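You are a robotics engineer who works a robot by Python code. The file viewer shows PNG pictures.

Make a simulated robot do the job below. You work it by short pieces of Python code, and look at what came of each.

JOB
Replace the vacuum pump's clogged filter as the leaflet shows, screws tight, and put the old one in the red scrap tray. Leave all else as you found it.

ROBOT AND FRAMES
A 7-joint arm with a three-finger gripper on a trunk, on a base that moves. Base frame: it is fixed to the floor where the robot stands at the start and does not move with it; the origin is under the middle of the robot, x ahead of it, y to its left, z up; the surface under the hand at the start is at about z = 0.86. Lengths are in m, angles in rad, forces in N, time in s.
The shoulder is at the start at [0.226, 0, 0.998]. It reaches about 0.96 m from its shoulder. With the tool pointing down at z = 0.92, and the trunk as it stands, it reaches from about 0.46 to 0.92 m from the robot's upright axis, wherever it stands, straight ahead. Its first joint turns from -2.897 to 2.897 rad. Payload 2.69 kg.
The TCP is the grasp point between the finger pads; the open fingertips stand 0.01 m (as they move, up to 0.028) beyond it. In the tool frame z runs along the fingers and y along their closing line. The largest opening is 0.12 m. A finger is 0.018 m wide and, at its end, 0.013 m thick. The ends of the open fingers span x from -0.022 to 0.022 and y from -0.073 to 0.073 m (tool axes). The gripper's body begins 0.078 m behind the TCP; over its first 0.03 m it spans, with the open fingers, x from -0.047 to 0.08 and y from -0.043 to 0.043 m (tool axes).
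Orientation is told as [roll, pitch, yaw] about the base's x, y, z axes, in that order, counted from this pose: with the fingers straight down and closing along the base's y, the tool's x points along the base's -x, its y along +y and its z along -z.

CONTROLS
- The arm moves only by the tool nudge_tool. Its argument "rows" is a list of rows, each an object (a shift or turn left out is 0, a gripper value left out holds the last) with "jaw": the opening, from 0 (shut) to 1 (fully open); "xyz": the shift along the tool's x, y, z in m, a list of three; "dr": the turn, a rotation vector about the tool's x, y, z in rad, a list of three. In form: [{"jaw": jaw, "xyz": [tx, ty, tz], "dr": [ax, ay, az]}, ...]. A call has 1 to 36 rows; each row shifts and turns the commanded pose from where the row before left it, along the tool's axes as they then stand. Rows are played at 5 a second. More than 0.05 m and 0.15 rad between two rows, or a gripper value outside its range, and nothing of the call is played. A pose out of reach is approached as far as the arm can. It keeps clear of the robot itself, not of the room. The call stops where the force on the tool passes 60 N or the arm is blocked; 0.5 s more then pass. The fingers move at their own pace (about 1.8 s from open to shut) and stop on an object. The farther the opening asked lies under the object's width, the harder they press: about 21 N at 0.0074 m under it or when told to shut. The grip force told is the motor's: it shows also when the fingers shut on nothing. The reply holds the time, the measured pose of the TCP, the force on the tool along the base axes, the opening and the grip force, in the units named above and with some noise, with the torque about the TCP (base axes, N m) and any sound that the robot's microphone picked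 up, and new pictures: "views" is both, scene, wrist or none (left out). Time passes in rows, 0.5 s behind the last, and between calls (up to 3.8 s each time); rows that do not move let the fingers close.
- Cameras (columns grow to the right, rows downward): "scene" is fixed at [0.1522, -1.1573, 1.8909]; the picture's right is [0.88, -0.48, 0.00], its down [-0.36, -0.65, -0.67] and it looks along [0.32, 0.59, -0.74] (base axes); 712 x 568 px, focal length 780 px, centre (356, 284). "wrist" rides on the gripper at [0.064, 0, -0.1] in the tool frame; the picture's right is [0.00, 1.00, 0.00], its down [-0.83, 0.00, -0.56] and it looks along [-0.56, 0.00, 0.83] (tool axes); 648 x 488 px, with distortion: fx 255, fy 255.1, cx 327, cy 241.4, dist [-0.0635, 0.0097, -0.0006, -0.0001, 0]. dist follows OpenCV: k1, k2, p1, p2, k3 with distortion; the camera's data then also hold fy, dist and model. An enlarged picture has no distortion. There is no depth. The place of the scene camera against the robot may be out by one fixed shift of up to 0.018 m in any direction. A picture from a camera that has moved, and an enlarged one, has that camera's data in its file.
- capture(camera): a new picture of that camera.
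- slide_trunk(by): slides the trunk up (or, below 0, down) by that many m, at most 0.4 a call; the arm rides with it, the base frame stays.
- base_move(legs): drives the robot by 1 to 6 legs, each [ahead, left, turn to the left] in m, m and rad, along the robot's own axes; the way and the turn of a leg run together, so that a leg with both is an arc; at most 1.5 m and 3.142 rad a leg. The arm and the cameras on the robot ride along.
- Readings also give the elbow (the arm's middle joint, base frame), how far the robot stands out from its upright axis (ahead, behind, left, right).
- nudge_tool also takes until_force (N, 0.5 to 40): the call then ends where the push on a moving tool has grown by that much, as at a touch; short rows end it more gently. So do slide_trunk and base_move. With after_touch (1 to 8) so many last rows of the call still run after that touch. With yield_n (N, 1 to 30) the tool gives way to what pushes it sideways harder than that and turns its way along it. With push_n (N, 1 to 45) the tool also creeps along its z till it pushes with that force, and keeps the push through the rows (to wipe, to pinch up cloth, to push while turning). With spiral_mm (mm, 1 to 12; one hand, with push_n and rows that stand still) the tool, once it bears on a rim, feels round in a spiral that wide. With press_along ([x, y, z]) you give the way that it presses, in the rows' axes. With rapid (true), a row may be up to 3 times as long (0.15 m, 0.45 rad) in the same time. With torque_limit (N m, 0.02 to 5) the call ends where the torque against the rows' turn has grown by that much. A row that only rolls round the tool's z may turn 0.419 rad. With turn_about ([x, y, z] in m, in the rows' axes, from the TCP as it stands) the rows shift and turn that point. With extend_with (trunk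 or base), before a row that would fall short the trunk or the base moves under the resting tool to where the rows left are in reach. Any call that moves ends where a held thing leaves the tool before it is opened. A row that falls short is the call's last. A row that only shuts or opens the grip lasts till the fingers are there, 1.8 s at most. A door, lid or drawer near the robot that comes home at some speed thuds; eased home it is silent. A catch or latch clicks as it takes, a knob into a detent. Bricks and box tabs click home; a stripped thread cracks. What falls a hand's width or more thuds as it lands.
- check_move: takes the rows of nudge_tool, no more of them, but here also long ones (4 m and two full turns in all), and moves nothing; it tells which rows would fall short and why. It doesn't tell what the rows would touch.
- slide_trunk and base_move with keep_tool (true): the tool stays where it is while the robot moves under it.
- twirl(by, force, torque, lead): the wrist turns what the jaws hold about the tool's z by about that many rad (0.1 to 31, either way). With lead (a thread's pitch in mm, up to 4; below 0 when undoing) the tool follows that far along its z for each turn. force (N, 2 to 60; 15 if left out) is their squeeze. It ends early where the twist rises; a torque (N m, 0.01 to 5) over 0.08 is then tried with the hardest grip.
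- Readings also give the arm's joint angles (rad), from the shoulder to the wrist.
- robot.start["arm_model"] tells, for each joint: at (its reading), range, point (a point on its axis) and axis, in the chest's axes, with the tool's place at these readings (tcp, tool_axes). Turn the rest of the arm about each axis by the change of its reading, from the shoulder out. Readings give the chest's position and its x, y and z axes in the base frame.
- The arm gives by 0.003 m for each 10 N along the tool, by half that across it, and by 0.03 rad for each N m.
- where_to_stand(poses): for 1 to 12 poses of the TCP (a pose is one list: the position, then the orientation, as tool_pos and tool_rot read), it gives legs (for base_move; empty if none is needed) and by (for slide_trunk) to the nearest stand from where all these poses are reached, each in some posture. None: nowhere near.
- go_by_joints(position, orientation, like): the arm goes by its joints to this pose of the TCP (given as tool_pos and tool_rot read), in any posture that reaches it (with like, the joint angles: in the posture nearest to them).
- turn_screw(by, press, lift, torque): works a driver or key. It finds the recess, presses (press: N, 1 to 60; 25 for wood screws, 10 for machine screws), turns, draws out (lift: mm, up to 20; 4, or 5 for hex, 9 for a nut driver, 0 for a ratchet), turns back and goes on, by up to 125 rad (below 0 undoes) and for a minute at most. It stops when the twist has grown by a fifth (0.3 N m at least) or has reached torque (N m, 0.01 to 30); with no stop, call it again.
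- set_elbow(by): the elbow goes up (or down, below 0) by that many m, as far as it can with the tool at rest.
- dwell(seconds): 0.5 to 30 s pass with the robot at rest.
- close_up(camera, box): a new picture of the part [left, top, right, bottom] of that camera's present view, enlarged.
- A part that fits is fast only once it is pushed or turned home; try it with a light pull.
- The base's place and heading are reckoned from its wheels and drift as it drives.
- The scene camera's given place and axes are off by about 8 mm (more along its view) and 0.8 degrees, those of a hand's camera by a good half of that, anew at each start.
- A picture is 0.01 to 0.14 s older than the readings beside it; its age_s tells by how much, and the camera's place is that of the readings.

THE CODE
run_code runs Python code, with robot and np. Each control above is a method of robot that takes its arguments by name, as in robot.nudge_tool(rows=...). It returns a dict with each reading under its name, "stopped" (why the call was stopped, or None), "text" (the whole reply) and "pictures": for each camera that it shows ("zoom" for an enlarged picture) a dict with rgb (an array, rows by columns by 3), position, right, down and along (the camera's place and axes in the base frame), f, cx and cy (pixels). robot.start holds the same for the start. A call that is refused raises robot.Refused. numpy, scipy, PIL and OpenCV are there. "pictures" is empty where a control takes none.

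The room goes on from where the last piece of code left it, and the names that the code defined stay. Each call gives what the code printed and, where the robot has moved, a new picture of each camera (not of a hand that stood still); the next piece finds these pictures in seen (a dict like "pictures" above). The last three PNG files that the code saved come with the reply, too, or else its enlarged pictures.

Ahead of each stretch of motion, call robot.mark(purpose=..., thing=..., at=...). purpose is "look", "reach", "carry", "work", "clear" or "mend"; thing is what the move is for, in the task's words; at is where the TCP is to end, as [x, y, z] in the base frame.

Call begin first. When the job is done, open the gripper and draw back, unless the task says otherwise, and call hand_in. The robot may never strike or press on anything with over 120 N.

Request:
begin()

```text
The code runs in /workdir/runs/start0.
clock: 0.0
tool_pos: [0.5581, 0.0561, 1.0701]
tool_rot: [-0.001, 0.0, 0.0]
wrist_force: [0.1, -0.2, -0.4]
ft_torque: [0.02, -0.03, 0.01]
gripper_width: 0.12
grasp_force: 0.1
joint angles: [-1.293, 1.962, 0.923, 1.972, 0.913, 1.944, 2.203]
elbow: [0.3409, 0.3048, 1.1573]
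trunk travel left (down, up): [-0.575, 0.038]
robot x, y, heading: [-0.0019, 0.0, 0.004]
stands out: [0.608, 0.306, 0.376, 0.306]
chest position: [0.1263, -0.001, 0.9977]
chest axes: [[1.0, 0.0, 0.0], [0.0, 1.0, 0.0], [0.0, 0.0, 1.0]]
at 0 s; pictures: scene, wrist
```

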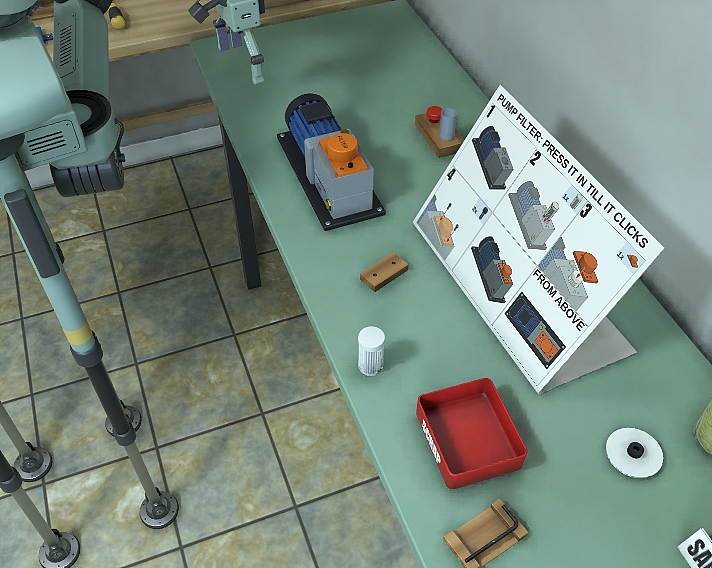

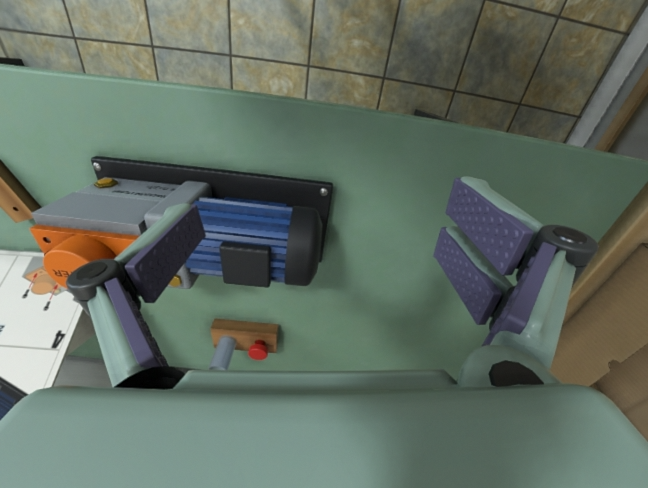

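```python
from PIL import Image
import json
print(robot.start.keys())
for k,v in robot.start.items():
    if k not in('pictures',): print(k, v)
for k,p in robot.start['pictures'].items():
    print(k,{a:b for a,b in p.items() if a!='rgb'})
def zoom(cam,box,name):
    r=robot.close_up(camera=cam,box=box)
    p=r['pictures']['zoom']
    Image.fromarray(p['rgb']).save(name)
    return p
z1=zoom('scene',[405,75,675,400],'z1.png')
z2=zoom('scene',[270,85,400,235],'z2.png')
z3=zoom('scene',[430,480,550,568],'z3.png')
print(z1['rgb'].shape,{a:b for a,b in z1.items() if a!='rgb'})
```

```text
dict_keys(['stopped', 'text', 'clock', 'tool_pos', 'tool_rot', 'wrist_force', 'ft_torque', 'gripper_width', 'grasp_force', 'joint angles', 'elbow', 'trunk travel left (down, up)', 'robot x, y, heading', 'stands out', 'chest position', 'chest axes', 'pictures', 'arm_model'])
stopped None
text clock: 0.0
tool_pos: [0.5581, 0.0561, 1.0701]
tool_rot: [-0.001, 0.0, 0.0]
wrist_force: [0.1, -0.2, -0.4]
ft_torque: [0.02, -0.03, 0.01]
gripper_width: 0.12
grasp_force: 0.1
joint angles: [-1.293, 1.962, 0.923, 1.972, 0.913, 1.944, 2.203]
elbow: [0.3409, 0.3048, 1.1573]
trunk travel left (down, up): [-0.575, 0.038]
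robot x, y, heading: [-0.0019, 0.0, 0.004]
stands out: [0.608, 0.306, 0.376, 0.306]
chest position: [0.1263, -0.001, 0.9977]
chest axes: [[1.0, 0.0, 0.0], [0.0, 1.0, 0.0], [0.0, 0.0, 1.0]]
clock 0.0
tool_pos [0.5581, 0.0561, 1.0701]
tool_rot [-0.001, 0.0, 0.0]
wrist_force [0.1, -0.2, -0.4]
ft_torque [0.02, -0.03, 0.01]
gripper_width 0.12
grasp_force 0.1
joint angles [-1.293, 1.962, 0.923, 1.972, 0.913, 1.944, 2.203]
elbow [0.3409, 0.3048, 1.1573]
trunk travel left (down, up) [-0.575, 0.038]
robot x, y, heading [-0.0019, 0.0, 0.004]
stands out [0.608, 0.306, 0.376, 0.306]
chest position [0.1263, -0.001, 0.9977]
chest axes [[1.0, 0.0, 0.0], [0.0, 1.0, 0.0], [0.0, 0.0, 1.0]]
arm_model {'at': [-1.29294, 1.96158, 0.92258, 1.97152, 0.91368, 1.94465, 2.20173], 'range': [[-2.86234, 2.86234], [-1.15192, 2.16421], [-2.56563, 2.56563], [0.03491, 2.56563], [-2.86234, 2.86234], [-2.00713, 2.00713], [-3.00197, 3.00197]], 'point': [[0.1, 0.0, 0.1], [0.1, 0.0, 0.0], [0.1274, 0.096, 0.0411], [0.2161, 0.3046, 0.1568], [0.2973, 0.2408, 0.219], [0.4316, 0.0568, 0.3085], [0.4316, 0.0567, 0.2385]], 'axis': [[0.0, 0.0, -1.0], [0.9616, -0.2743, 0.0], [0.2536, 0.8892, 0.3809], [0.6639, 0.1264, -0.737], [0.5488, -0.7518, 0.3655], [0.8077, 0.5896, -0.0001], [0.0001, -0.0004, -1.0]], 'slides': [False, False, False, False, False, False, False], 'tcp': [0.4316, 0.0567, 0.0731], 'tool_axes': [[-1.0, 0.0005, -0.0001], [0.0005, 1.0, -0.0004], [0.0001, -0.0004, -1.0]]}
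scene {'position': array([ 0.1522, -1.1573,  1.8909]), 'right': array([ 0.8782, -0.4783,  0.    ]), 'down': array([-0.356 , -0.6537, -0.6678]), 'along': array([ 0.3194,  0.5864, -0.7443]), 'f': 780.3, 'cx': 356.0, 'cy': 284.0, 'age_s': 0.099}
wrist {'position': array([0.4945, 0.0558, 1.1706]), 'right': array([-0.0035,  1.    , -0.0011]), 'down': array([0.8321, 0.0035, 0.5547]), 'along': array([ 0.5547,  0.001 , -0.8321]), 'f': 255.0, 'cx': 327.0, 'cy': 241.4, 'fy': 255.1, 'dist': array([-0.0635,  0.0097, -0.0006, -0.0001,  0.    ]), 'model': 'radial', 'age_s': 0.123}
(568, 712, 3) {'position': array([ 0.1522, -1.1573,  1.8909]), 'right': array([ 0.8782, -0.4783,  0.    ]), 'down': array([-0.356 , -0.6537, -0.6678]), 'along': array([ 0.3194,  0.5864, -0.7443]), 'f': 1363.7, 'cx': 89.8, 'cy': 365.3, 'age_s': 0.099}
at 0 s; pictures: z1.png, z2.png, z3.png
```

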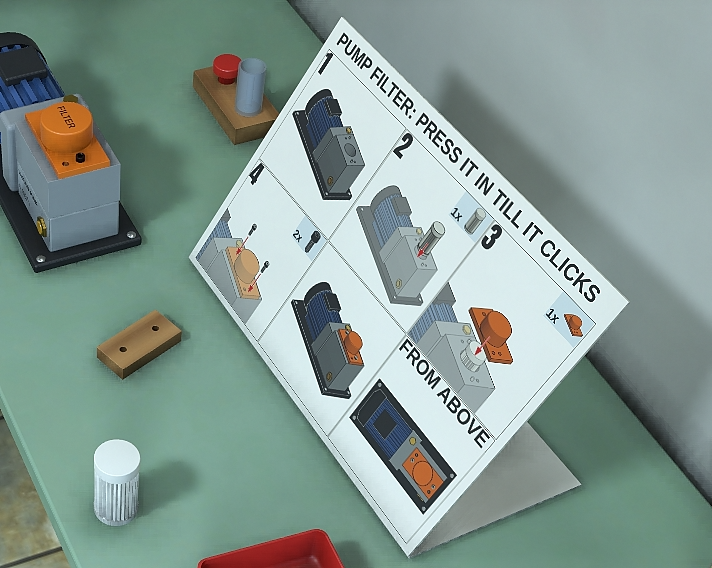

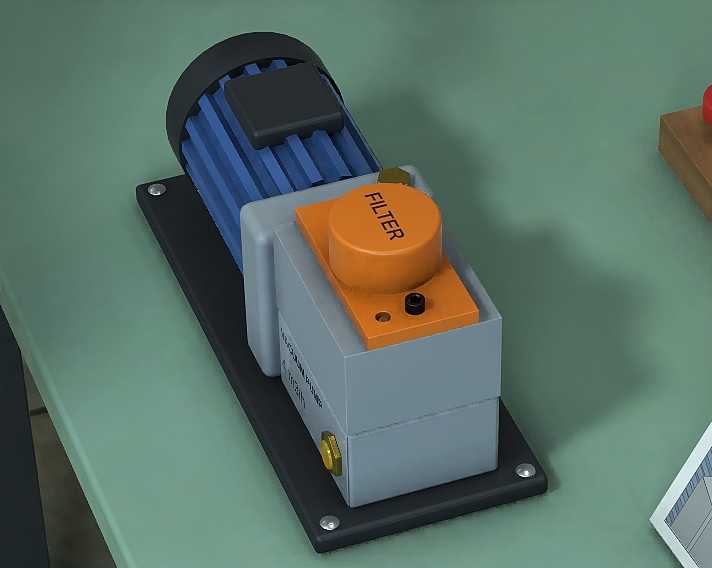

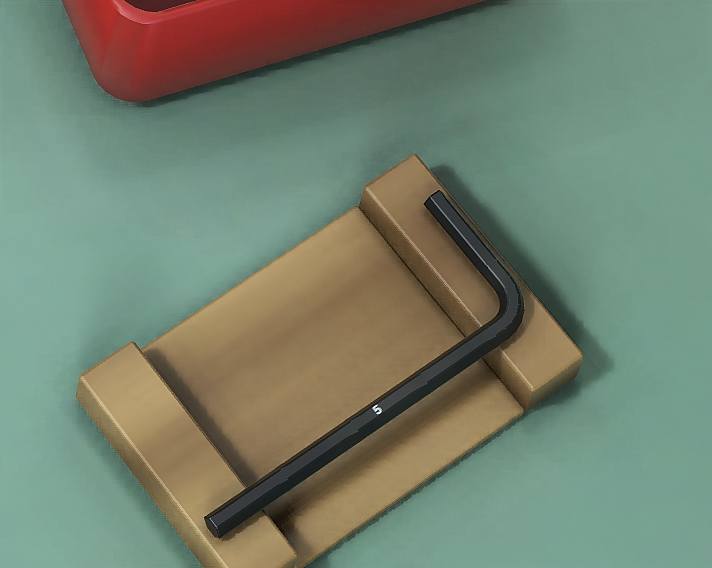

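```python
z=zoom('scene',[500,160,590,255],'z1.png')
z=zoom('scene',[410,180,500,270],'z2.png')
z=zoom('scene',[490,285,590,380],'z3.png')
```

```text
at 0 s; pictures: z1.png, z2.png, z3.png
```

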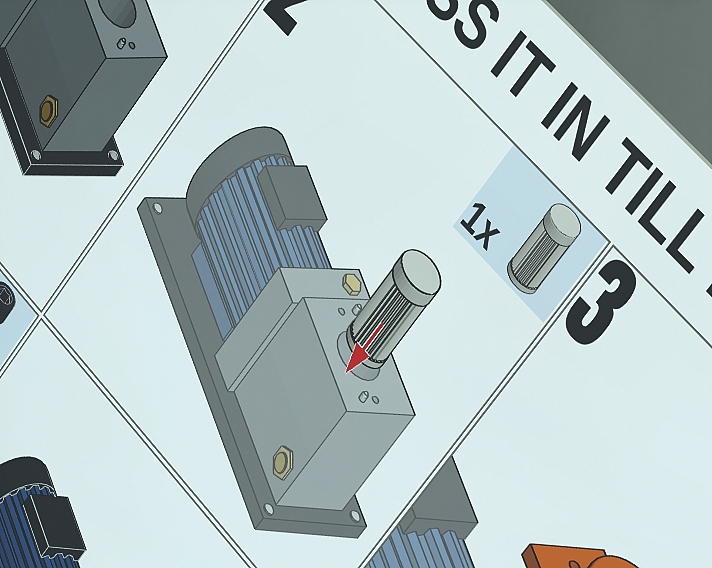

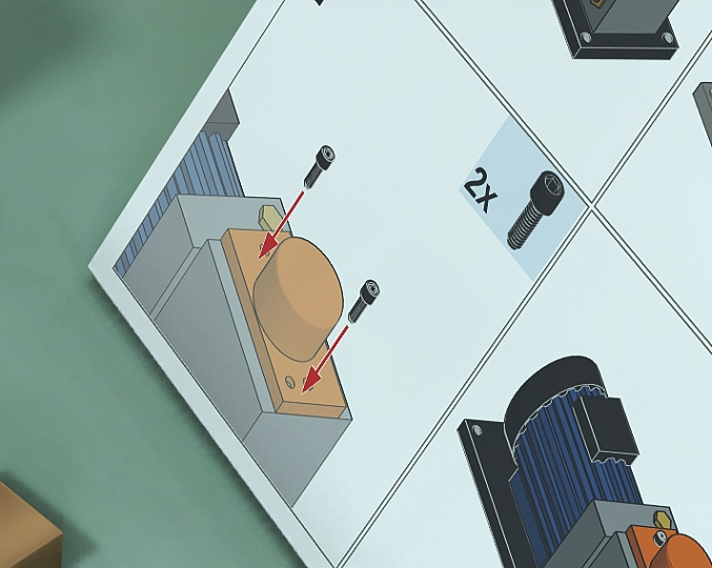

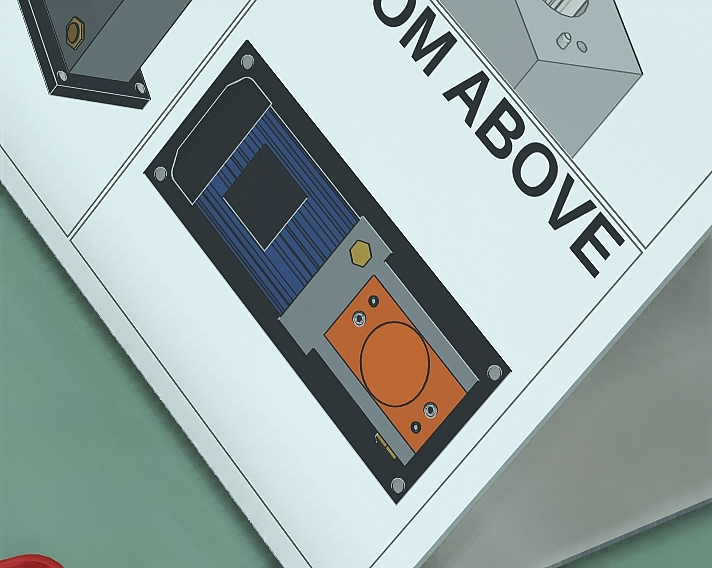

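```python
z=zoom('scene',[535,225,650,320],'z1.png')
z=zoom('scene',[400,90,480,165],'z2.png')
z=zoom('scene',[340,245,430,385],'z3.png')
```

```text
at 0 s; pictures: z1.png, z2.png, z3.png
```

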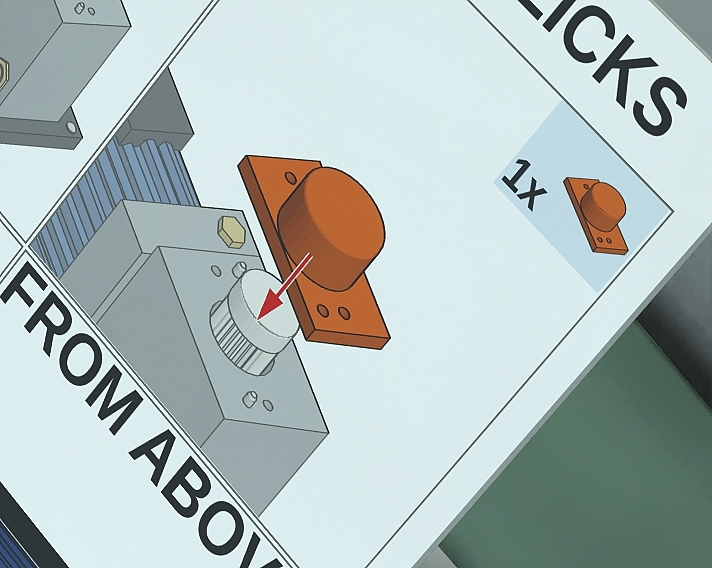

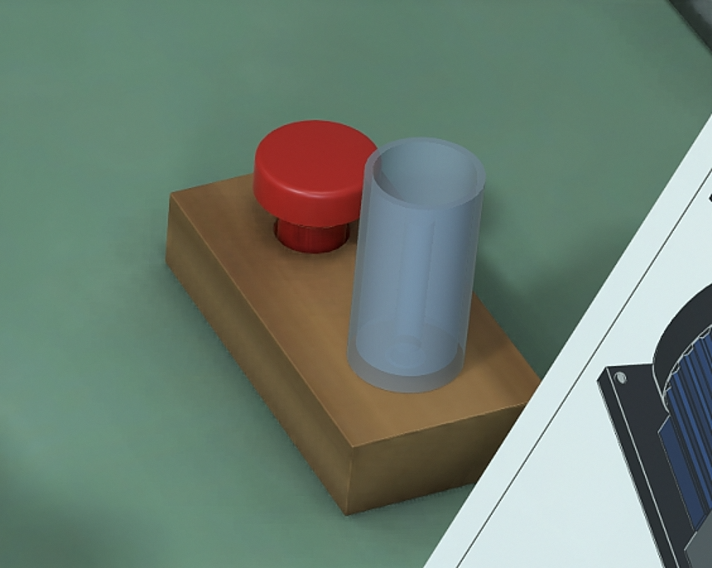

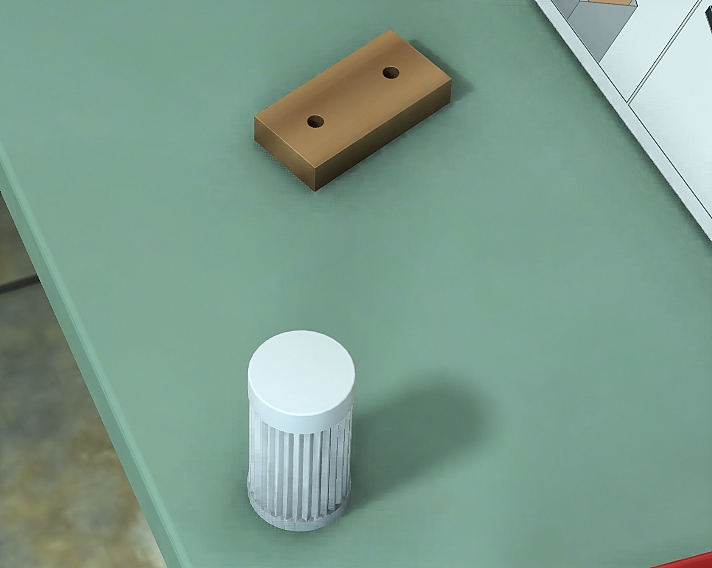

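```python
import cv2
from scipy.spatial.transform import Rotation as Rot
np.set_printoptions(precision=4,suppress=True,linewidth=150)
S0=robot.start['pictures']['scene']; W0=robot.start['pictures']['wrist']
def ray(p,u,v):
    fx=p['f']; fy=p.get('fy',fx)
    if 'dist' in p and p['dist'] is not None:
        K=np.array([[fx,0,p['cx']],[0,fy,p['cy']],[0,0,1.]])
        x,y=cv2.undistortPointsIter(np.array([[[u,v]]],float),K,np.array(p['dist'],float),None,None,(3,100,1e-10))[0,0]
    else: x=(u-p['cx'])/fx; y=(v-p['cy'])/fy
    d=np.array(p['along'])+x*np.array(p['right'])+y*np.array(p['down'])
    return np.array(p['position']),d/np.linalg.norm(d)
def onz(p,u,v,z):
    o,d=ray(p,u,v); return o+d*(z-o[2])/d[2]
def proj(p,X):
    X=np.array(X,float)-p['position']; z=X@p['along']; x=X@p['right']/z; y=X@p['down']/z
    if 'dist' in p and p['dist'] is not None:
        k1,k2,p1,p2,k3=p['dist']; r2=x*x+y*y; s=1+k1*r2+k2*r2*r2+k3*r2**3
        x,y=x*s+2*p1*x*y+p2*(r2+2*x*x), y*s+p1*(r2+2*y*y)+2*p2*x*y
    return np.array([p['cx']+p['f']*x,p['cy']+p.get('fy',p['f'])*y])
def tri(*obs):
    A=np.zeros((3,3));b=np.zeros(3);rs=[]
    for p,u,v in obs:
        o,d=ray(p,u,v);M=np.eye(3)-np.outer(d,d);A+=M;b+=M@o;rs.append((o,M))
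    X=np.linalg.solve(A,b)
    return X,[round(float(np.linalg.norm(M@(X-o))),4) for o,M in rs]
for n,uv in dict(edge1=(191,42),edge2=(424,567),corner=(408,0),filt=(371,368),holder=(385,275),tray=(478,445),cr1=(444,541),cr2=(503,505),cr3=(528,535),pumpA=(326,231),pumpB=(385,213),pumpC=(279,139),leafL=(413,222),leafR=(540,393),lid=(635,455)).items():
    print(n,onz(S0,*uv,0.86))
print('leaf top', onz(S0,500,85,1.08),onz(S0,664,248,1.08))
a=zoom('wrist',[400,150,620,390],'z1.png')
b=zoom('wrist',[10,140,250,380],'z2.png')
c=zoom('scene',[180,0,290,90],'z3.png')
```

```text
edge1 [0.6207 0.5512 0.86  ]
edge2 [ 0.431  -0.8358  0.86  ]
corner [1.196  0.4725 0.86  ]
filt [ 0.5285 -0.5171  0.86  ]
holder [ 0.6506 -0.3509  0.86  ]
tray [ 0.6001 -0.717   0.86  ]
cr1 [ 0.4742 -0.8182  0.86  ]
cr2 [ 0.5763 -0.8137  0.86  ]
cr3 [ 0.5805 -0.8663  0.86  ]
pumpA [ 0.6092 -0.1998  0.86  ]
pumpB [ 0.732 -0.21   0.86 ]
pumpC [0.649  0.0978 0.86  ]
leafL [ 0.7664 -0.2574  0.86  ]
leafR [ 0.739  -0.6868  0.86  ]
lid [ 0.795  -0.8423  0.86  ]
leaf top [ 0.9607 -0.218   1.08  ] [ 0.9278 -0.6711  1.08  ]
at 0 s; pictures: z1.png, z2.png, z3.png
```

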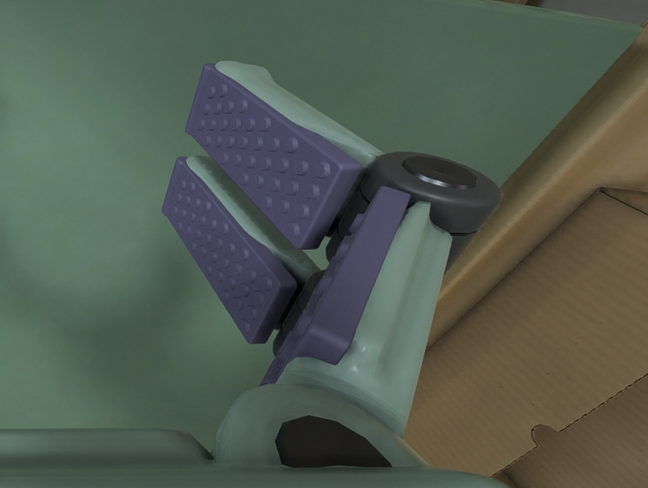

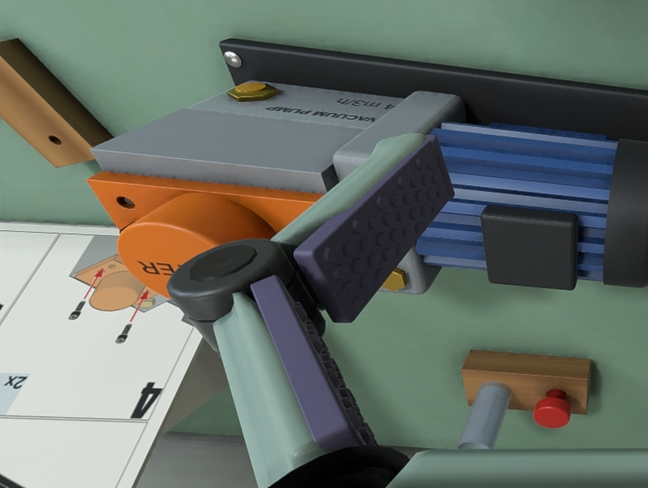

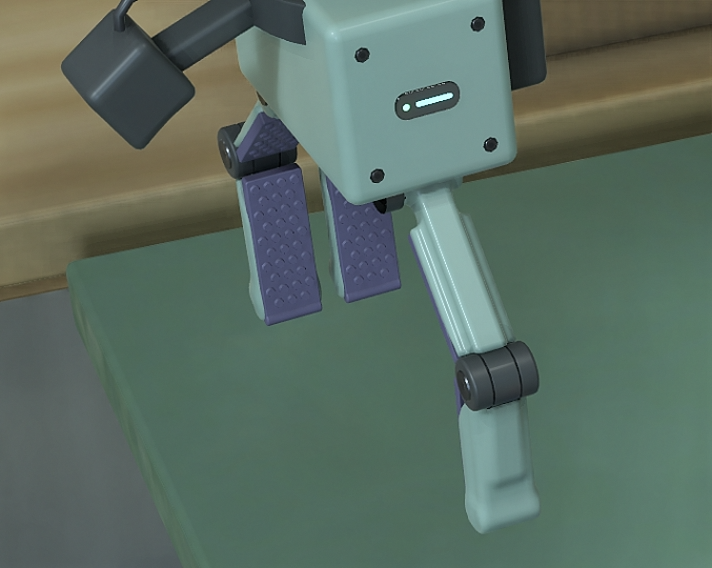

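```python
def zc(cam,cx,cy,w,name=None):
    W,H=(712,568) if cam=='scene' else (648,488)
    h=w*H/W
    box=[cx-w/2,cy-h/2,cx+w/2,cy+h/2]
    dx=max(0,-box[0])-max(0,box[2]-W); dy=max(0,-box[1])-max(0,box[3]-H)
    box=[int(round(box[0]+dx)),int(round(box[1]+dy)),int(round(box[2]+dx)),int(round(box[3]+dy))]
    p=robot.close_up(camera=cam,box=box)['pictures']['zoom']
    if name: Image.fromarray(p['rgb']).save(name)
    return p
Zc=zc('scene',343,155,70,'z1.png')
Zh=zc('scene',385,273,70,'z2.png')
Zk=zc('scene',486,530,100,'z3.png')
Zf=zc('scene',372,350,80)
Zt=zc('scene',472,433,150)
Zp=zc('scene',333,162,190)
for p in (Zc,Zh,Zk): print(p['f'],p['cx'],p['cy'])
```

```text
7914.3 487.9 1592.4
7914.3 61.9 395.6
5540.0 -567.0 -1448.4
at 0 s; pictures: z1.png, z2.png, z3.png
```

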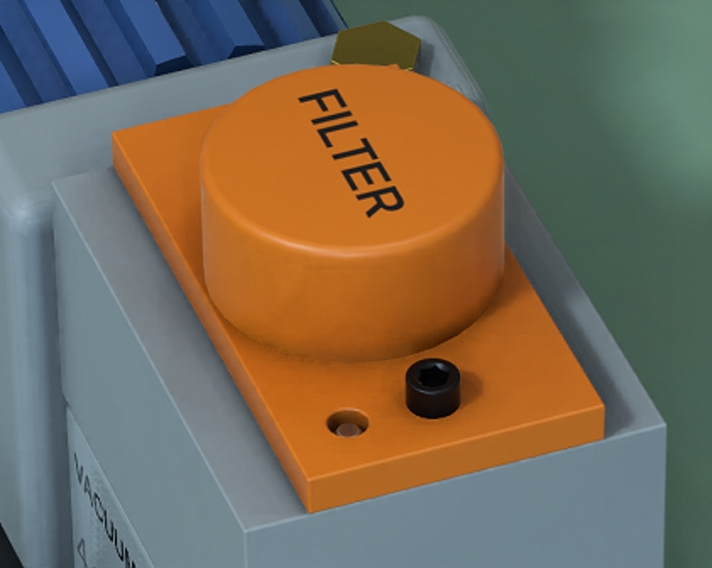

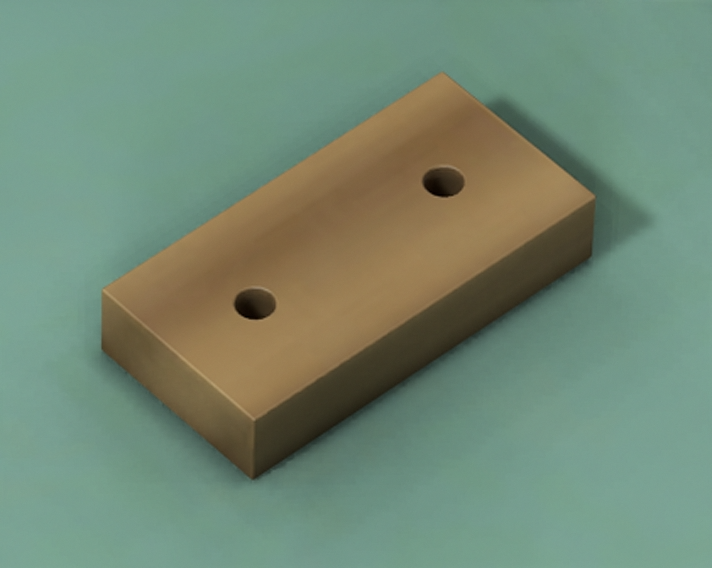

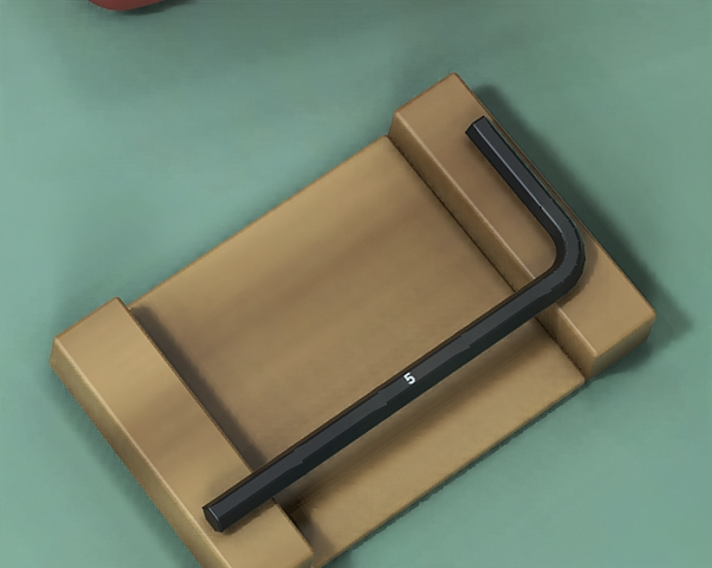

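```python
def height(p,ub,vb,ut,vt,z0):
    B=onz(p,ub,vb,z0); o,d=ray(p,ut,vt)
    t=((B-o)[:2]@d[:2])/(d[:2]@d[:2]); return (o+t*d)[2]-z0,B
# stereo table height
for n,s,w in [('boltFL',(328.3,222.0),(96.5,166.5)),('boltBL',(284.5,134.8),(324.5,192)),('red',(434,112),(258,351))]:
    print(n,tri((S0,*s),(W0,*w)))
print('holder h',height(Zh,253,479,254,420,0.86),height(Zh,102,349,103,291,.86))
hz=0.86+0.015
h1=onz(Zh,255,303,hz);h2=onz(Zh,443,181,hz);print(h1,h2,np.linalg.norm(h1-h2),'dia',np.linalg.norm(onz(Zh,234,303,hz)-onz(Zh,277,303,hz)))
c=[onz(Zh,*u,hz) for u in [(103,291),(254,420),(595,197),(444,72)]];print(np.array(c),[np.linalg.norm(c[i]-c[i-1]) for i in range(4)])
print('rib h',height(Zk,646,340,656,313,0.86),height(Zk,586,380,596,354,0.86))
for kz in (0.872,0.878):
    t=onz(Zk,213,517,kz); s=onz(Zk,474,123,kz); b=onz(Zk,585,268,kz)
    print(kz,t,b,s,np.linalg.norm(t-b),np.linalg.norm(b-s),np.arctan2(*(b-t)[1::-1]))
# cover
print('cover corner',tri((Zc,308,481),(b_:=zoom('wrist',[10,140,250,380],'z2.png'),88,179)))
print('dowel hole',tri((Zc,348,423),(b_,125,203)))
```

```text
boltFL (array([ 0.5931, -0.2149,  0.8928]), [0.0148, 0.0148])
boltBL (array([0.6274, 0.0519, 0.8977]), [0.0173, 0.0173])
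red (array([ 0.9234, -0.0635,  0.9162]), [0.018, 0.018])
holder h (np.float64(0.015365951973819514), array([ 0.6144, -0.378 ,  0.86  ])) (np.float64(0.01506001123958034), array([ 0.6061, -0.3388,  0.86  ]))
[ 0.6281 -0.354   0.875 ] [ 0.6717 -0.3444  0.875 ] 0.044648610946563694 dia 0.007494513395436771
[[ 0.6062 -0.3388  0.875 ]
 [ 0.6145 -0.3777  0.875 ]
 [ 0.6933 -0.3606  0.875 ]
 [ 0.6855 -0.3213  0.875 ]] [np.float64(0.08118522979606281), np.float64(0.039735066816622686), np.float64(0.08063368830626648), np.float64(0.040049077557177105)]
rib h (np.float64(0.012090072686767539), array([ 0.5783, -0.8666,  0.86  ])) (np.float64(0.011861927689780782), array([ 0.5633, -0.8676,  0.86  ]))
0.872 [ 0.4811 -0.8591  0.872 ] [ 0.5718 -0.8526  0.872 ] [ 0.5706 -0.8178  0.872 ] 0.09091614733817663 0.03485072155260637 0.07131732356795449
0.878 [ 0.4792 -0.8609  0.878 ] [ 0.5693 -0.8544  0.878 ] [ 0.5682 -0.8198  0.878 ] 0.09038076910279642 0.03464549598649041 0.07131732356795564
cover corner (array([ 0.6177, -0.2143,  0.9931]), [0.0148, 0.0148])
dowel hole (array([ 0.6305, -0.2054,  0.9938]), [0.0149, 0.0149])
at 0 s; pictures: z2.png
```

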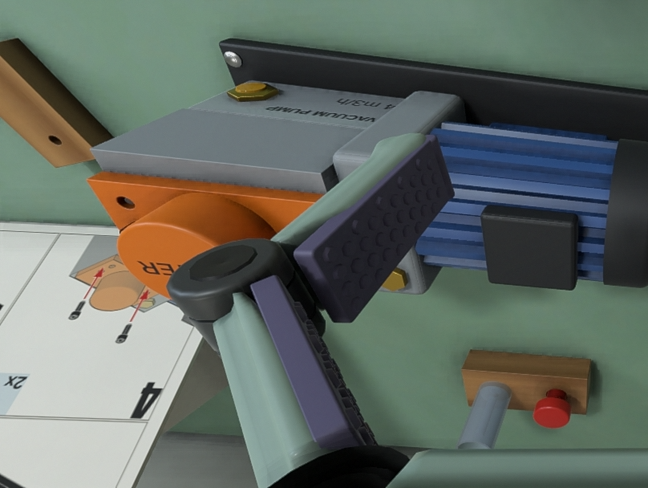

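```python
from scipy.optimize import least_squares
AM=robot.start['arm_model']
q0=np.array(AM['at']);QR=np.array(AM['range']);AP=np.array(AM['point']);AX=np.array(AM['axis']);AX/=np.linalg.norm(AX,axis=1)[:,None]
R0=np.diag([-1.,1,-1])
def fk(q,full=False):
    R=np.eye(3);t=np.zeros(3);pts=[]
    for i in range(7):
        pts.append(R@AP[i]+t)
        Ri=Rot.from_rotvec(AX[i]*(q[i]-q0[i])).as_matrix()
        t=t+R@(AP[i]-Ri@AP[i]);R=R@Ri
    p=R@np.array(AM['tcp'])+t; Rt=R@np.array(AM['tool_axes']).T
    return (p,Rt,pts) if full else (p,Rt)
def rpy2R(r): return Rot.from_euler('xyz',r).as_matrix()@R0
def R2rpy(R): return Rot.from_matrix(R@R0.T).as_euler('xyz')
def Rz(a): return Rot.from_rotvec([0,0,a]).as_matrix()
def Ry(a): return Rot.from_rotvec([0,a,0]).as_matrix()
def Rx(a): return Rot.from_rotvec([a,0,0]).as_matrix()
def ik(p,R,chest,qs,w=0.002):
    def f(q):
        a,B=fk(q); m=np.maximum(0,0.25-np.minimum(q-QR[:,0],QR[:,1]-q))
        return np.r_[(a+chest-p)*10,Rot.from_matrix(B@R.T).as_rotvec()*2,w*(q-qs),0.05*m]
    s=least_squares(f,np.clip(qs,QR[:,0]+1e-3,QR[:,1]-1e-3),bounds=(QR[:,0],QR[:,1]))
    return s.x,np.linalg.norm(s.fun[:6])
# gripper features in the scene picture
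G0=zc('scene',235,45,110,'z1.png')
Rt=rpy2R(robot.start['tool_rot']);pt=np.array(robot.start['tool_pos'])
for n,X in dict(thumbOutL=(0.009,-0.073,0.01),thumbOutR=(-0.009,-0.073,0.01),f1a=(0.022,0.06,0.01),f1b=(0.004,0.06,0.01),f2a=(-0.004,0.06,0.01),f2b=(-0.022,0.06,0.01)).items():
    print(n,proj(G0,pt+Rt@X))
for by in (-0.3,-0.45,-0.6):
  for bx in (0.0,-0.1):
    chest=np.array([0.1263+bx,by,0.9977+0.03])
    print('base',bx,by)
    for n,p,R in [('key a15',[0.52,-0.84,0.89],Rz(np.pi+0.07)@Ry(-0.26)@R0),('key a0',[0.52,-0.84,0.89],Rz(np.pi+0.07)@R0),
        ('hold side',[0.59,-0.34,0.92],Rz(np.pi)@Ry(1.31)@R0),('hold side45',[0.59,-0.34,0.92],Rz(np.pi+0.78)@Ry(1.31)@R0),('hold side90',[0.59,-0.34,0.92],Rz(np.pi+1.57)@Ry(1.31)@R0),
        ('hold top',[0.61,-0.34,0.93],R0),('screw',[0.64,-0.17,1.07],R0),('screw2',[0.64,-0.09,1.07],R0),('filter lift',[0.64,-0.13,1.11],R0),('tray',[0.58,-0.70,0.94],R0),('newf',[0.51,-0.5,0.92],R0)]:
        best=min((ik(np.array(p),R,chest,np.r_[q0[:6],j7]) for j7 in (-2,0,2)),key=lambda s:round(s[1],3))
        print('   ',n,best[0].round(2),round(best[1],3))
```

```text
thumbOutL [435.6148 643.8804]
thumbOutR [494.5388 625.9356]
f1a [216.4744 424.3052]
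f1b [273.3249 408.0941]
f2a [298.4515 400.9291]
f2b [354.6737 384.8971]
base 0.0 -0.3
    key a15 [ 0.43  1.65  1.44  1.11  1.3   1.71 -1.66] 0.0
    key a0 [ 0.43  1.72  1.51  1.27  1.45  1.68 -1.78] 0.0
    hold side [-0.22  2.16  2.26  2.57  2.41  2.01 -2.67] 1.008
    hold side45 [-0.4   2.16  1.94  2.53  1.89  2.01 -2.8 ] 0.313
    hold side90 [-0.03  2.16  2.34  1.93  1.2   2.01 -3.  ] 0.389
    hold top [-0.98  1.71  1.26  2.13  1.28  1.76  1.94] 0.0
    screw [-1.3   2.    1.17  1.75  1.06  1.85  2.53] 0.0
    screw2 [-1.4   2.    1.22  1.65  1.09  1.85  2.75] 0.0
    filter lift [-1.34  2.06  1.16  1.62  1.03  1.91  2.67] 0.0
    tray [ 0.01  1.91  1.52  1.59 -1.92 -1.61 -1.62] 0.0
    newf [-0.53  1.68  1.23  2.26  1.27  1.76  1.36] 0.0
base -0.1 -0.3
    key a15 [ 0.56  1.7   1.57  0.61  1.24  1.76 -1.28] 0.0
    key a0 [ 0.47  1.71  1.52  0.93  1.49  1.69 -1.48] 0.0
    hold side [-0.88  2.16  1.98  2.57  2.86  1.4  -2.24] 0.275
    hold side45 [-0.36  2.14  2.06  2.28  2.07  1.99 -2.6 ] 0.0
    hold side90 [ 0.06  2.16  2.49  1.64  1.32  2.01 -2.75] 0.098
    hold top [-0.83  1.73  1.34  1.79  1.36  1.76  2.14] 0.0
    screw [-1.03  2.01  1.33  1.39  1.16  1.86  2.66] 0.0
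    screw2 [-1.1   1.99  1.35  1.28  1.21  1.88  2.86] 0.0
    filter lift [-1.03  2.06  1.33  1.24  1.16  1.93  2.8 ] 0.0
    tray [0.08 1.77 1.44 1.26 1.42 1.76 1.77] 0.0
    newf [-0.53  1.69  1.31  1.99  1.35  1.76  1.64] 0.0
base 0.0 -0.45
    key a15 [-0.02  1.65  1.41  1.69  1.22  1.67 -1.78] 0.0
    key a0 [-0.    1.74  1.45  1.82  1.37  1.64 -1.91] 0.0
    hold side [-0.28  0.06 -0.59  2.57  2.09  1.58  0.43] 0.676
    hold side45 [-0.78  2.16  2.02  2.57  2.18  2.01 -2.64] 0.413
    hold side90 [-0.57  2.16  2.14  2.2   1.55  2.01 -2.96] 0.356
    hold top [-1.34  1.71  1.27  2.09  1.29  1.76  2.34] 0.0
    screw [-1.43  1.97  1.24  1.52  1.17  1.89  2.93] 0.0
    screw2 [-1.46  2.16  1.57  1.29  0.99  1.74 -3.  ] 0.051
    filter lift [-1.4   1.96  1.17  1.36  1.25  2.01  3.  ] 0.08
    tray [-0.39  1.74  1.29  1.97  1.3   1.76  1.52] 0.0
    newf [-1.05  1.67  1.16  2.44  1.19  1.76  1.7 ] 0.0
base -0.1 -0.45
    key a15 [ 0.02  1.64  1.42  1.37  1.27  1.75 -1.51] 0.0
    key a0 [-0.01  1.72  1.47  1.55  1.42  1.67 -1.63] 0.0
    hold side [-0.46  0.11  0.01  2.57  2.69  1.42  0.2 ] 0.064
    hold side45 [-0.94  2.02  1.93  2.45  2.51  1.92 -2.33] 0.0
    hold side90 [-0.42  2.16  2.27  1.88  1.63  2.01 -2.7 ] 0.045
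    hold top [-1.12  1.73  1.35  1.75  1.37  1.76  2.47] 0.0
    screw [-1.09  1.87  1.22  1.13  1.43  2.01  3.  ] 0.026
    screw2 [-1.07  2.07  1.66  0.84  1.13  1.83 -2.95] 0.0
    filter lift [-1.04  2.16  1.7   0.86  1.03  1.86 -3.  ] 0.001
    tray [-0.34  1.76  1.36  1.66  1.36  1.76  1.79] 0.0
    newf [-0.95  1.69  1.27  2.14  1.31  1.76  1.91] 0.0
base 0.0 -0.6
    key a15 [-0.44  1.64  1.37  2.05  1.16  1.68 -1.73] 0.0
    key a0 [-0.44  1.75  1.38  2.19  1.31  1.62 -1.85] 0.0
    hold side [-2.34  1.46  1.7   2.49  2.25  0.31 -0.53] 0.0
    hold side45 [-1.52  2.02  1.94  2.57  2.8   1.65 -2.17] 0.381
    hold side90 [-1.03  2.16  2.07  2.27  1.96  2.01 -2.68] 0.04
    hold top [-1.55  1.72  1.32  1.87  1.35  1.76  2.78] 0.0
    screw [-1.39  2.05  1.51  1.05  1.18  1.85 -2.87] 0.0
    screw2 [-1.18  2.03  1.73  0.54  1.19  1.88 -2.52] 0.0
    filter lift [-1.23  2.08  1.61  0.68  1.2   1.94 -2.65] 0.0
    tray [-0.84  1.73  1.22  2.18  1.24  1.76  1.74] 0.0
    newf [-1.55  1.67  1.18  2.4   1.21  1.76  2.24] 0.0
base -0.1 -0.6
    key a15 [-0.39  1.64  1.4   1.74  1.21  1.76 -1.47] 0.0
    key a0 [-0.43  1.72  1.42  1.92  1.38  1.66 -1.58] 0.0
    hold side [-2.01  1.35  1.62  2.31  2.44  0.48 -0.69] 0.0
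    hold side45 [-1.41  1.99  1.92  2.42  2.81  1.54 -2.12] 0.0
    hold side90 [-0.82  2.12  2.17  1.93  1.97  1.94 -2.51] 0.0
    hold top [-1.27  1.72  1.37  1.54  1.42  1.77  2.85] 0.0
    screw [-0.79  2.03  2.17  0.21  0.9   1.9  -2.53] 0.011
    screw2 [-0.89  1.96  1.62  0.2   1.46  1.81 -2.46] 0.345
    filter lift [-0.85  2.02  1.63  0.2   1.44  1.89 -2.5 ] 0.282
    tray [-0.73  1.75  1.32  1.86  1.32  1.76  1.97] 0.0
    newf [-1.32  1.69  1.28  2.11  1.32  1.76  2.31] 0.0
at 0 s; pictures: z1.png
```

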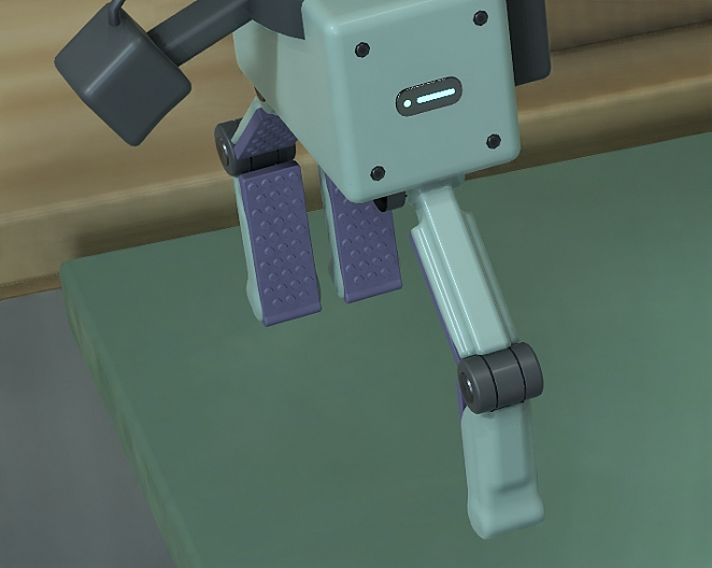

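```python
def corr(p,c):
    # c: rotvec(3), shift(3) in base frame for the scene camera
    R=Rot.from_rotvec(c[:3]).as_matrix(); q=dict(p)
    q['position']=np.array(p['position'])+c[3:]
    for k in('right','down','along'): q[k]=R@np.array(p[k])
    return q
gobs=[(G0,pt+Rt@np.array(X),uv) for X,uv in [((0.022,0.06,0.01),(264,326)),((0.004,0.06,0.01),(321,310)),((-0.004,0.06,0.01),(346,303)),((-0.022,0.06,0.01),(402,287))]]
pairs=[((S0,328.3,222.0),(W0,96.5,166.5)),((S0,284.5,134.8),(W0,324.5,192)),((Zc,308,481),(b_,88,179)),((Zc,348,423),(b_,125,203)),((Zh,443,181),(b_,56,140))]
def res(c):
    r=[c[:3]/0.008,c[3:]/0.012]
    for p,X,uv in gobs: r.append((proj(corr(p,c),X)-uv)/4)
    for (p,u,v),w in pairs[:4]:
        X,e=tri((corr(p,c),u,v),w); r.append([e[0]/0.003])
    return np.concatenate(r)
SC=least_squares(res,np.zeros(6),diff_step=None,x_scale=0.01).x;print(SC)
for (p,u,v),w in pairs: print(tri((corr(p,SC),u,v),w))
for n,p,uv,z in [('hole1',Zh,(255,303),.875),('hole2',Zh,(443,181),.875),('tip',Zk,(213,517),.8745),('bend',Zk,(585,268),.8745),('filter',S0,(371,368),.86),('tray',S0,(478,445),.86),('leafL',S0,(413,222),.86),('leafR',S0,(540,393),.86),('edge',S0,(424,567),.86)]:
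    print(n,onz(corr(p,SC),*uv,z))
for bx,by in [(0,-0.3),(0,-0.38),(-0.05,-0.35),(-0.08,-0.38)]:
    chest=np.array([0.1263+bx,by,0.9977+0.0]); print('base',bx,by)
    for hd in (-1.2,-0.9,-0.6,-0.3):
      for tilt in (1.31,1.15):
        R=Rz(np.pi+hd)@Ry(tilt)@R0
        p=np.array([0.60,-0.38,0.935])-0.02*R[:,2]
        sols=[ik(p,R,chest,np.r_[q0[:4],j5,j6,j7]) for j7 in (-2,0,2) for j5,j6 in((0.9,1.5),(-1,-1))]
        best=min(sols,key=lambda s:round(s[1],3))
        print('  ',hd,tilt,best[0].round(2),round(best[1],3),(fk(best[0],True)[2][3]+chest).round(2))
```

```text
[-0.0074  0.0057  0.005  -0.0101 -0.0037 -0.0106]
(array([ 0.5845, -0.2245,  0.8771]), [0.002, 0.002])
(array([0.6227, 0.0526, 0.8726]), [0.0032, 0.0032])
(array([ 0.6092, -0.223 ,  0.9806]), [0.0011, 0.0011])
(array([ 0.6221, -0.2134,  0.9813]), [0.001, 0.001])
(array([ 0.6388, -0.372 ,  0.8791]), [0.0011, 0.0011])
hole1 [ 0.5995 -0.3777  0.875 ]
hole2 [ 0.642  -0.3684  0.875 ]
tip [ 0.4584 -0.8736  0.8745]
bend [ 0.5473 -0.8669  0.8745]
filter [ 0.5032 -0.5372  0.86  ]
tray [ 0.575  -0.7329  0.86  ]
leafL [ 0.7339 -0.2834  0.86  ]
leafR [ 0.711  -0.7029  0.86  ]
edge [ 0.4097 -0.8502  0.86  ]
base 0 -0.3
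   -1.2 1.31 [-1.51  0.77  1.15  2.42  1.3   1.22  0.46] 0.0 [ 0.28 -0.04  0.75]
   -1.2 1.15 [-1.44  0.93  1.1   2.41  1.31  1.25  0.34] 0.0 [ 0.3  -0.01  0.8 ]
   -0.9 1.31 [-0.53  0.3   0.05  2.57  1.76  1.78  0.26] 0.158 [ 0.35 -0.23  0.66]
   -0.9 1.15 [-0.88  0.5   0.46  2.57  1.74  1.77  0.06] 0.116 [ 0.37 -0.16  0.7 ]
   -0.6 1.31 [-0.37  0.34 -0.08  2.57  1.93  1.82  0.17] 0.628 [ 0.37 -0.24  0.67]
   -0.6 1.15 [-0.86  0.63  0.52  2.57  1.88  1.8  -0.18] 0.532 [ 0.39 -0.13  0.72]
   -0.3 1.31 [-1.63  2.14  1.38  2.57  2.08  0.32 -1.23] 1.044 [0.24 0.   1.2 ]
   -0.3 1.15 [-0.97  1.17  0.87  2.57  1.98  1.76 -0.86] 0.823 [ 0.44 -0.03  0.88]
base 0 -0.38
   -1.2 1.31 [-1.5   0.67  0.93  2.28  1.19  1.48  0.56] 0.0 [ 0.27 -0.14  0.73]
   -1.2 1.15 [-1.47  0.83  0.94  2.28  1.2   1.49  0.49] 0.0 [ 0.28 -0.1   0.77]
   -0.9 1.31 [-1.81  0.76  1.2   2.5   1.37  1.17  0.37] 0.0 [ 0.2  -0.12  0.75]
   -0.9 1.15 [-1.71  0.93  1.12  2.49  1.38  1.21  0.24] 0.0 [ 0.22 -0.08  0.8 ]
   -0.6 1.31 [-0.69  0.31 -0.03  2.57  1.77  1.81  0.24] 0.342 [ 0.34 -0.29  0.67]
   -0.6 1.15 [-1.08  0.53  0.45  2.57  1.75  1.79  0.01] 0.288 [ 0.34 -0.2   0.7 ]
   -0.3 1.31 [-0.63  0.37 -0.03  2.57  1.94  1.84  0.11] 0.808 [ 0.36 -0.28  0.68]
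   -0.3 1.15 [-1.12  0.73  0.59  2.57  1.88  1.81 -0.32] 0.686 [ 0.36 -0.15  0.75]
base -0.05 -0.35
   -1.2 1.31 [-1.4   0.78  1.02  2.2   1.24  1.32  0.58] 0.0 [ 0.25 -0.09  0.76]
   -1.2 1.15 [-1.37  0.94  1.02  2.2   1.26  1.34  0.49] 0.0 [ 0.26 -0.06  0.8 ]
   -0.9 1.31 [-1.67  0.95  1.29  2.43  1.46  0.94  0.31] 0.0 [ 0.18 -0.05  0.8 ]
   -0.9 1.15 [-1.59  1.1   1.22  2.42  1.46  1.01  0.18] 0.0 [ 0.2  -0.02  0.85]
   -0.6 1.31 [-1.77  1.8   1.62  2.57  2.57  0.13 -1.13] 0.18 [0.14 0.   1.08]
   -0.6 1.15 [-1.75  1.94  1.5   2.57  1.98  0.22 -0.75] 0.108 [ 0.15 -0.01  1.13]
   -0.3 1.31 [-1.67  1.86  1.55  2.57  2.6   0.37 -1.38] 0.612 [ 0.18 -0.    1.1 ]
   -0.3 1.15 [-1.63  1.97  1.38  2.57  2.09  0.56 -1.15] 0.461 [ 0.19 -0.02  1.14]
base -0.08 -0.38
   -1.2 1.31 [-1.34  0.81  0.95  2.06  1.21  1.36  0.66] 0.0 [ 0.24 -0.12  0.76]
   -1.2 1.15 [-1.33  0.96  0.98  2.06  1.23  1.39  0.58] 0.0 [ 0.25 -0.09  0.81]
   -0.9 1.31 [-1.59  0.91  1.21  2.3   1.41  1.02  0.4 ] 0.0 [ 0.17 -0.09  0.79]
   -0.9 1.15 [-1.54  1.07  1.17  2.29  1.42  1.07  0.28] 0.0 [ 0.19 -0.06  0.84]
   -0.6 1.31 [-1.77  1.6   1.57  2.52  2.11  0.28 -0.58] 0.0 [ 0.11 -0.02  1.01]
   -0.6 1.15 [-1.7   1.5   1.4   2.49  1.79  0.61 -0.34] 0.0 [ 0.13 -0.02  0.98]
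   -0.3 1.31 [-1.68  1.69  1.56  2.57  2.61  0.51 -1.24] 0.327 [ 0.14 -0.02  1.04]
   -0.3 1.15 [-1.66  1.93  1.46  2.57  2.35  0.55 -1.28] 0.203 [ 0.15 -0.04  1.13]
at 0 s; pictures: none, as the robot has not moved
```

```python
for bx,by in [(0,-0.6),(-0.02,-0.56),(0.02,-0.64),(-0.04,-0.52)]:
    chest=np.array([0.1263+bx,by,0.9977+0.035]); print('base',bx,by)
    q=q0.copy()
    L=[('mid',[0.53,-0.72,1.03],Rz(np.pi/2)@R0),('key',[0.515,-0.87,0.89],Rz(np.pi+0.07)@Ry(-0.26)@R0),('mid',[0.6,-0.6,1.03],Rz(np.pi+0.07)@Ry(0.6)@R0)]
    for hd in (-0.3,0,0.3,0.6):
        R=Rz(np.pi+hd)@Ry(1.31)@R0
        L.append(('side%.1f'%hd,np.array([0.642,-0.368,0.92])-0.02*R[:,2],R))
    R=Rz(np.pi)@Ry(1.31)@R0
    L+=[('sideback',np.array([0.642,-0.368,0.94])-0.05*R[:,2],R),('top',[0.642,-0.368,0.94],Rz(1.5*np.pi)@R0),('s1',[0.637,-0.21,1.06],Rz(1.2*np.pi)@R0),('s2',[0.63,-0.135,1.06],Rz(1.2*np.pi)@R0),('s2hi',[0.63,-0.135,1.10],Rz(1.2*np.pi)@R0)]
    for n,p,R in L:
        q,e=ik(np.array(p),R,chest,q,0.01)
        print('  ',n,q.round(2),round(e,3),(fk(q,True)[2][3]+chest).round(2))
```

```text
base 0 -0.6
   mid [-0.86  1.97  1.06  2.16  0.95  1.73  0.12] 0.0 [ 0.46 -0.37  1.19]
   key [-0.38  1.93  1.57  2.01  0.98  1.4  -1.63] 0.0 [ 0.55 -0.51  1.16]
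   mid [-1.3   1.83  0.94  2.46  1.5   1.59 -1.31] 0.0 [ 0.35 -0.28  1.15]
   side-0.3 [-2.14  0.78  1.32  2.3   1.61  0.99  0.41] 0.0 [ 0.11 -0.36  0.78]
   side0.0 [-2.19  0.59  1.39  2.51  2.15  1.08  0.04] 0.0 [ 0.14 -0.41  0.74]
   side0.3 [-2.09  0.55  1.45  2.57  2.59  1.16 -0.25] 0.241 [ 0.16 -0.42  0.73]
   side0.6 [-1.44  2.16  2.    2.57  2.86  1.44 -2.27] 0.347 [ 0.3  -0.3   1.22]
   sideback [-2.3   1.66  1.67  2.57  2.68  0.29 -1.12] 0.003 [ 0.01 -0.31  1.06]
   top [-1.47  1.93  1.47  1.82  1.2   1.57 -1.94] 0.0 [ 0.29 -0.27  1.16]
   s1 [-1.45  1.99  1.4   1.26  1.21  1.85 -0.52] 0.0 [ 0.3  -0.28  1.18]
   s2 [-1.39  2.    1.51  0.97  1.24  1.85 -0.27] 0.0 [ 0.32 -0.29  1.18]
   s2hi [-1.33  2.06  1.53  0.84  1.22  1.92 -0.21] 0.0 [ 0.34 -0.3   1.2 ]
base -0.02 -0.56
   mid [-0.71  1.97  1.12  2.07  1.    1.74  0.07] 0.0 [ 0.47 -0.37  1.19]
   key [-0.26  1.93  1.62  1.86  0.98  1.42 -1.6 ] 0.0 [ 0.54 -0.51  1.16]
   mid [-1.16  1.91  1.01  2.4   1.53  1.57 -1.41] 0.0 [ 0.37 -0.27  1.17]
   side-0.3 [-2.13  1.07  1.52  2.37  1.69  0.66  0.21] 0.0 [ 0.07 -0.27  0.86]
   side0.0 [-2.12  0.77  1.52  2.56  2.34  0.96 -0.24] 0.0 [ 0.1  -0.33  0.78]
   side0.3 [-1.92  0.59  1.47  2.57  2.77  1.2  -0.41] 0.328 [ 0.17 -0.36  0.74]
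   side0.6 [-1.36  1.91  1.88  2.57  2.85  1.68 -2.06] 0.266 [ 0.31 -0.23  1.14]
   sideback [-2.18  1.62  1.66  2.57  2.66  0.37 -1.12] 0.156 [ 0.03 -0.25  1.05]
   top [-1.38  1.92  1.47  1.82  1.2   1.58 -2.03] 0.0 [ 0.31 -0.24  1.16]
   s1 [-1.41  1.99  1.38  1.31  1.2   1.85 -0.63] 0.0 [ 0.29 -0.24  1.19]
   s2 [-1.38  2.    1.47  1.07  1.23  1.85 -0.4 ] 0.0 [ 0.3  -0.25  1.18]
   s2hi [-1.32  2.06  1.48  0.95  1.21  1.91 -0.34] 0.0 [ 0.32 -0.26  1.2 ]
base 0.02 -0.64
   mid [-1.03  1.97  1.    2.25  0.9   1.72  0.18] 0.0 [ 0.44 -0.38  1.19]
   key [-0.51  1.94  1.53  2.14  0.97  1.39 -1.64] 0.0 [ 0.56 -0.51  1.16]
   mid [-1.44  1.75  0.88  2.5   1.46  1.6  -1.2 ] 0.0 [ 0.32 -0.3   1.12]
   side-0.3 [-2.06  0.62  1.09  2.22  1.59  1.24  0.52] 0.0 [ 0.17 -0.43  0.75]
   side0.0 [-2.12  0.44  1.15  2.44  2.02  1.24  0.25] 0.0 [ 0.19 -0.48  0.71]
   side0.3 [-2.04  0.27  1.18  2.57  2.48  1.31  0.07] 0.103 [ 0.23 -0.53  0.69]
   side0.6 [-1.9   1.52  1.65  2.57  2.86  1.27 -1.46] 0.363 [ 0.16 -0.29  1.01]
   sideback [-2.38  1.74  1.7   2.49  2.63  0.1  -1.09] 0.0 [ 0.01 -0.37  1.09]
   top [-1.56  1.94  1.48  1.81  1.2   1.57 -1.84] 0.0 [ 0.29 -0.31  1.16]
   s1 [-1.48  1.99  1.43  1.18  1.22  1.85 -0.41] 0.0 [ 0.31 -0.32  1.18]
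   s2 [-1.38  2.    1.56  0.84  1.25  1.86 -0.14] 0.0 [ 0.34 -0.33  1.18]
   s2hi [-1.3   2.06  1.61  0.68  1.22  1.92 -0.06] 0.0 [ 0.37 -0.34  1.2 ]
base -0.04 -0.52
   mid [-0.57  1.96  1.18  1.96  1.05  1.75  0.06] 0.0 [ 0.48 -0.37  1.18]
   key [-0.14  1.92  1.66  1.7   0.97  1.44 -1.56] 0.0 [ 0.53 -0.51  1.15]
   mid [-0.99  1.92  1.08  2.32  1.58  1.62 -1.47] 0.0 [ 0.39 -0.26  1.17]
   side-0.3 [-2.01  1.55  1.72  2.43  2.29  0.22 -0.62] 0.0 [ 0.07 -0.18  1.02]
   side0.0 [-1.98  1.15  1.64  2.57  2.64  0.78 -0.76] 0.077 [ 0.09 -0.21  0.88]
   side0.3 [-1.71  1.04  1.54  2.57  2.86  1.27 -0.95] 0.354 [ 0.18 -0.21  0.85]
   side0.6 [-1.21  1.93  1.88  2.57  2.78  1.77 -2.13] 0.131 [ 0.34 -0.21  1.15]
   sideback [-2.04  1.58  1.64  2.57  2.66  0.48 -1.14] 0.274 [ 0.05 -0.18  1.03]
   top [-1.28  1.92  1.47  1.81  1.21  1.58 -2.12] 0.0 [ 0.32 -0.21  1.16]
   s1 [-1.35  1.99  1.37  1.35  1.19  1.85 -0.72] 0.0 [ 0.29 -0.21  1.19]
   s2 [-1.34  1.99  1.44  1.14  1.22  1.85 -0.51] 0.0 [ 0.29 -0.21  1.18]
   s2hi [-1.3   2.05  1.45  1.03  1.2   1.91 -0.46] 0.0 [ 0.3  -0.22  1.2 ]
at 0 s; pictures: none, as the robot has not moved
```

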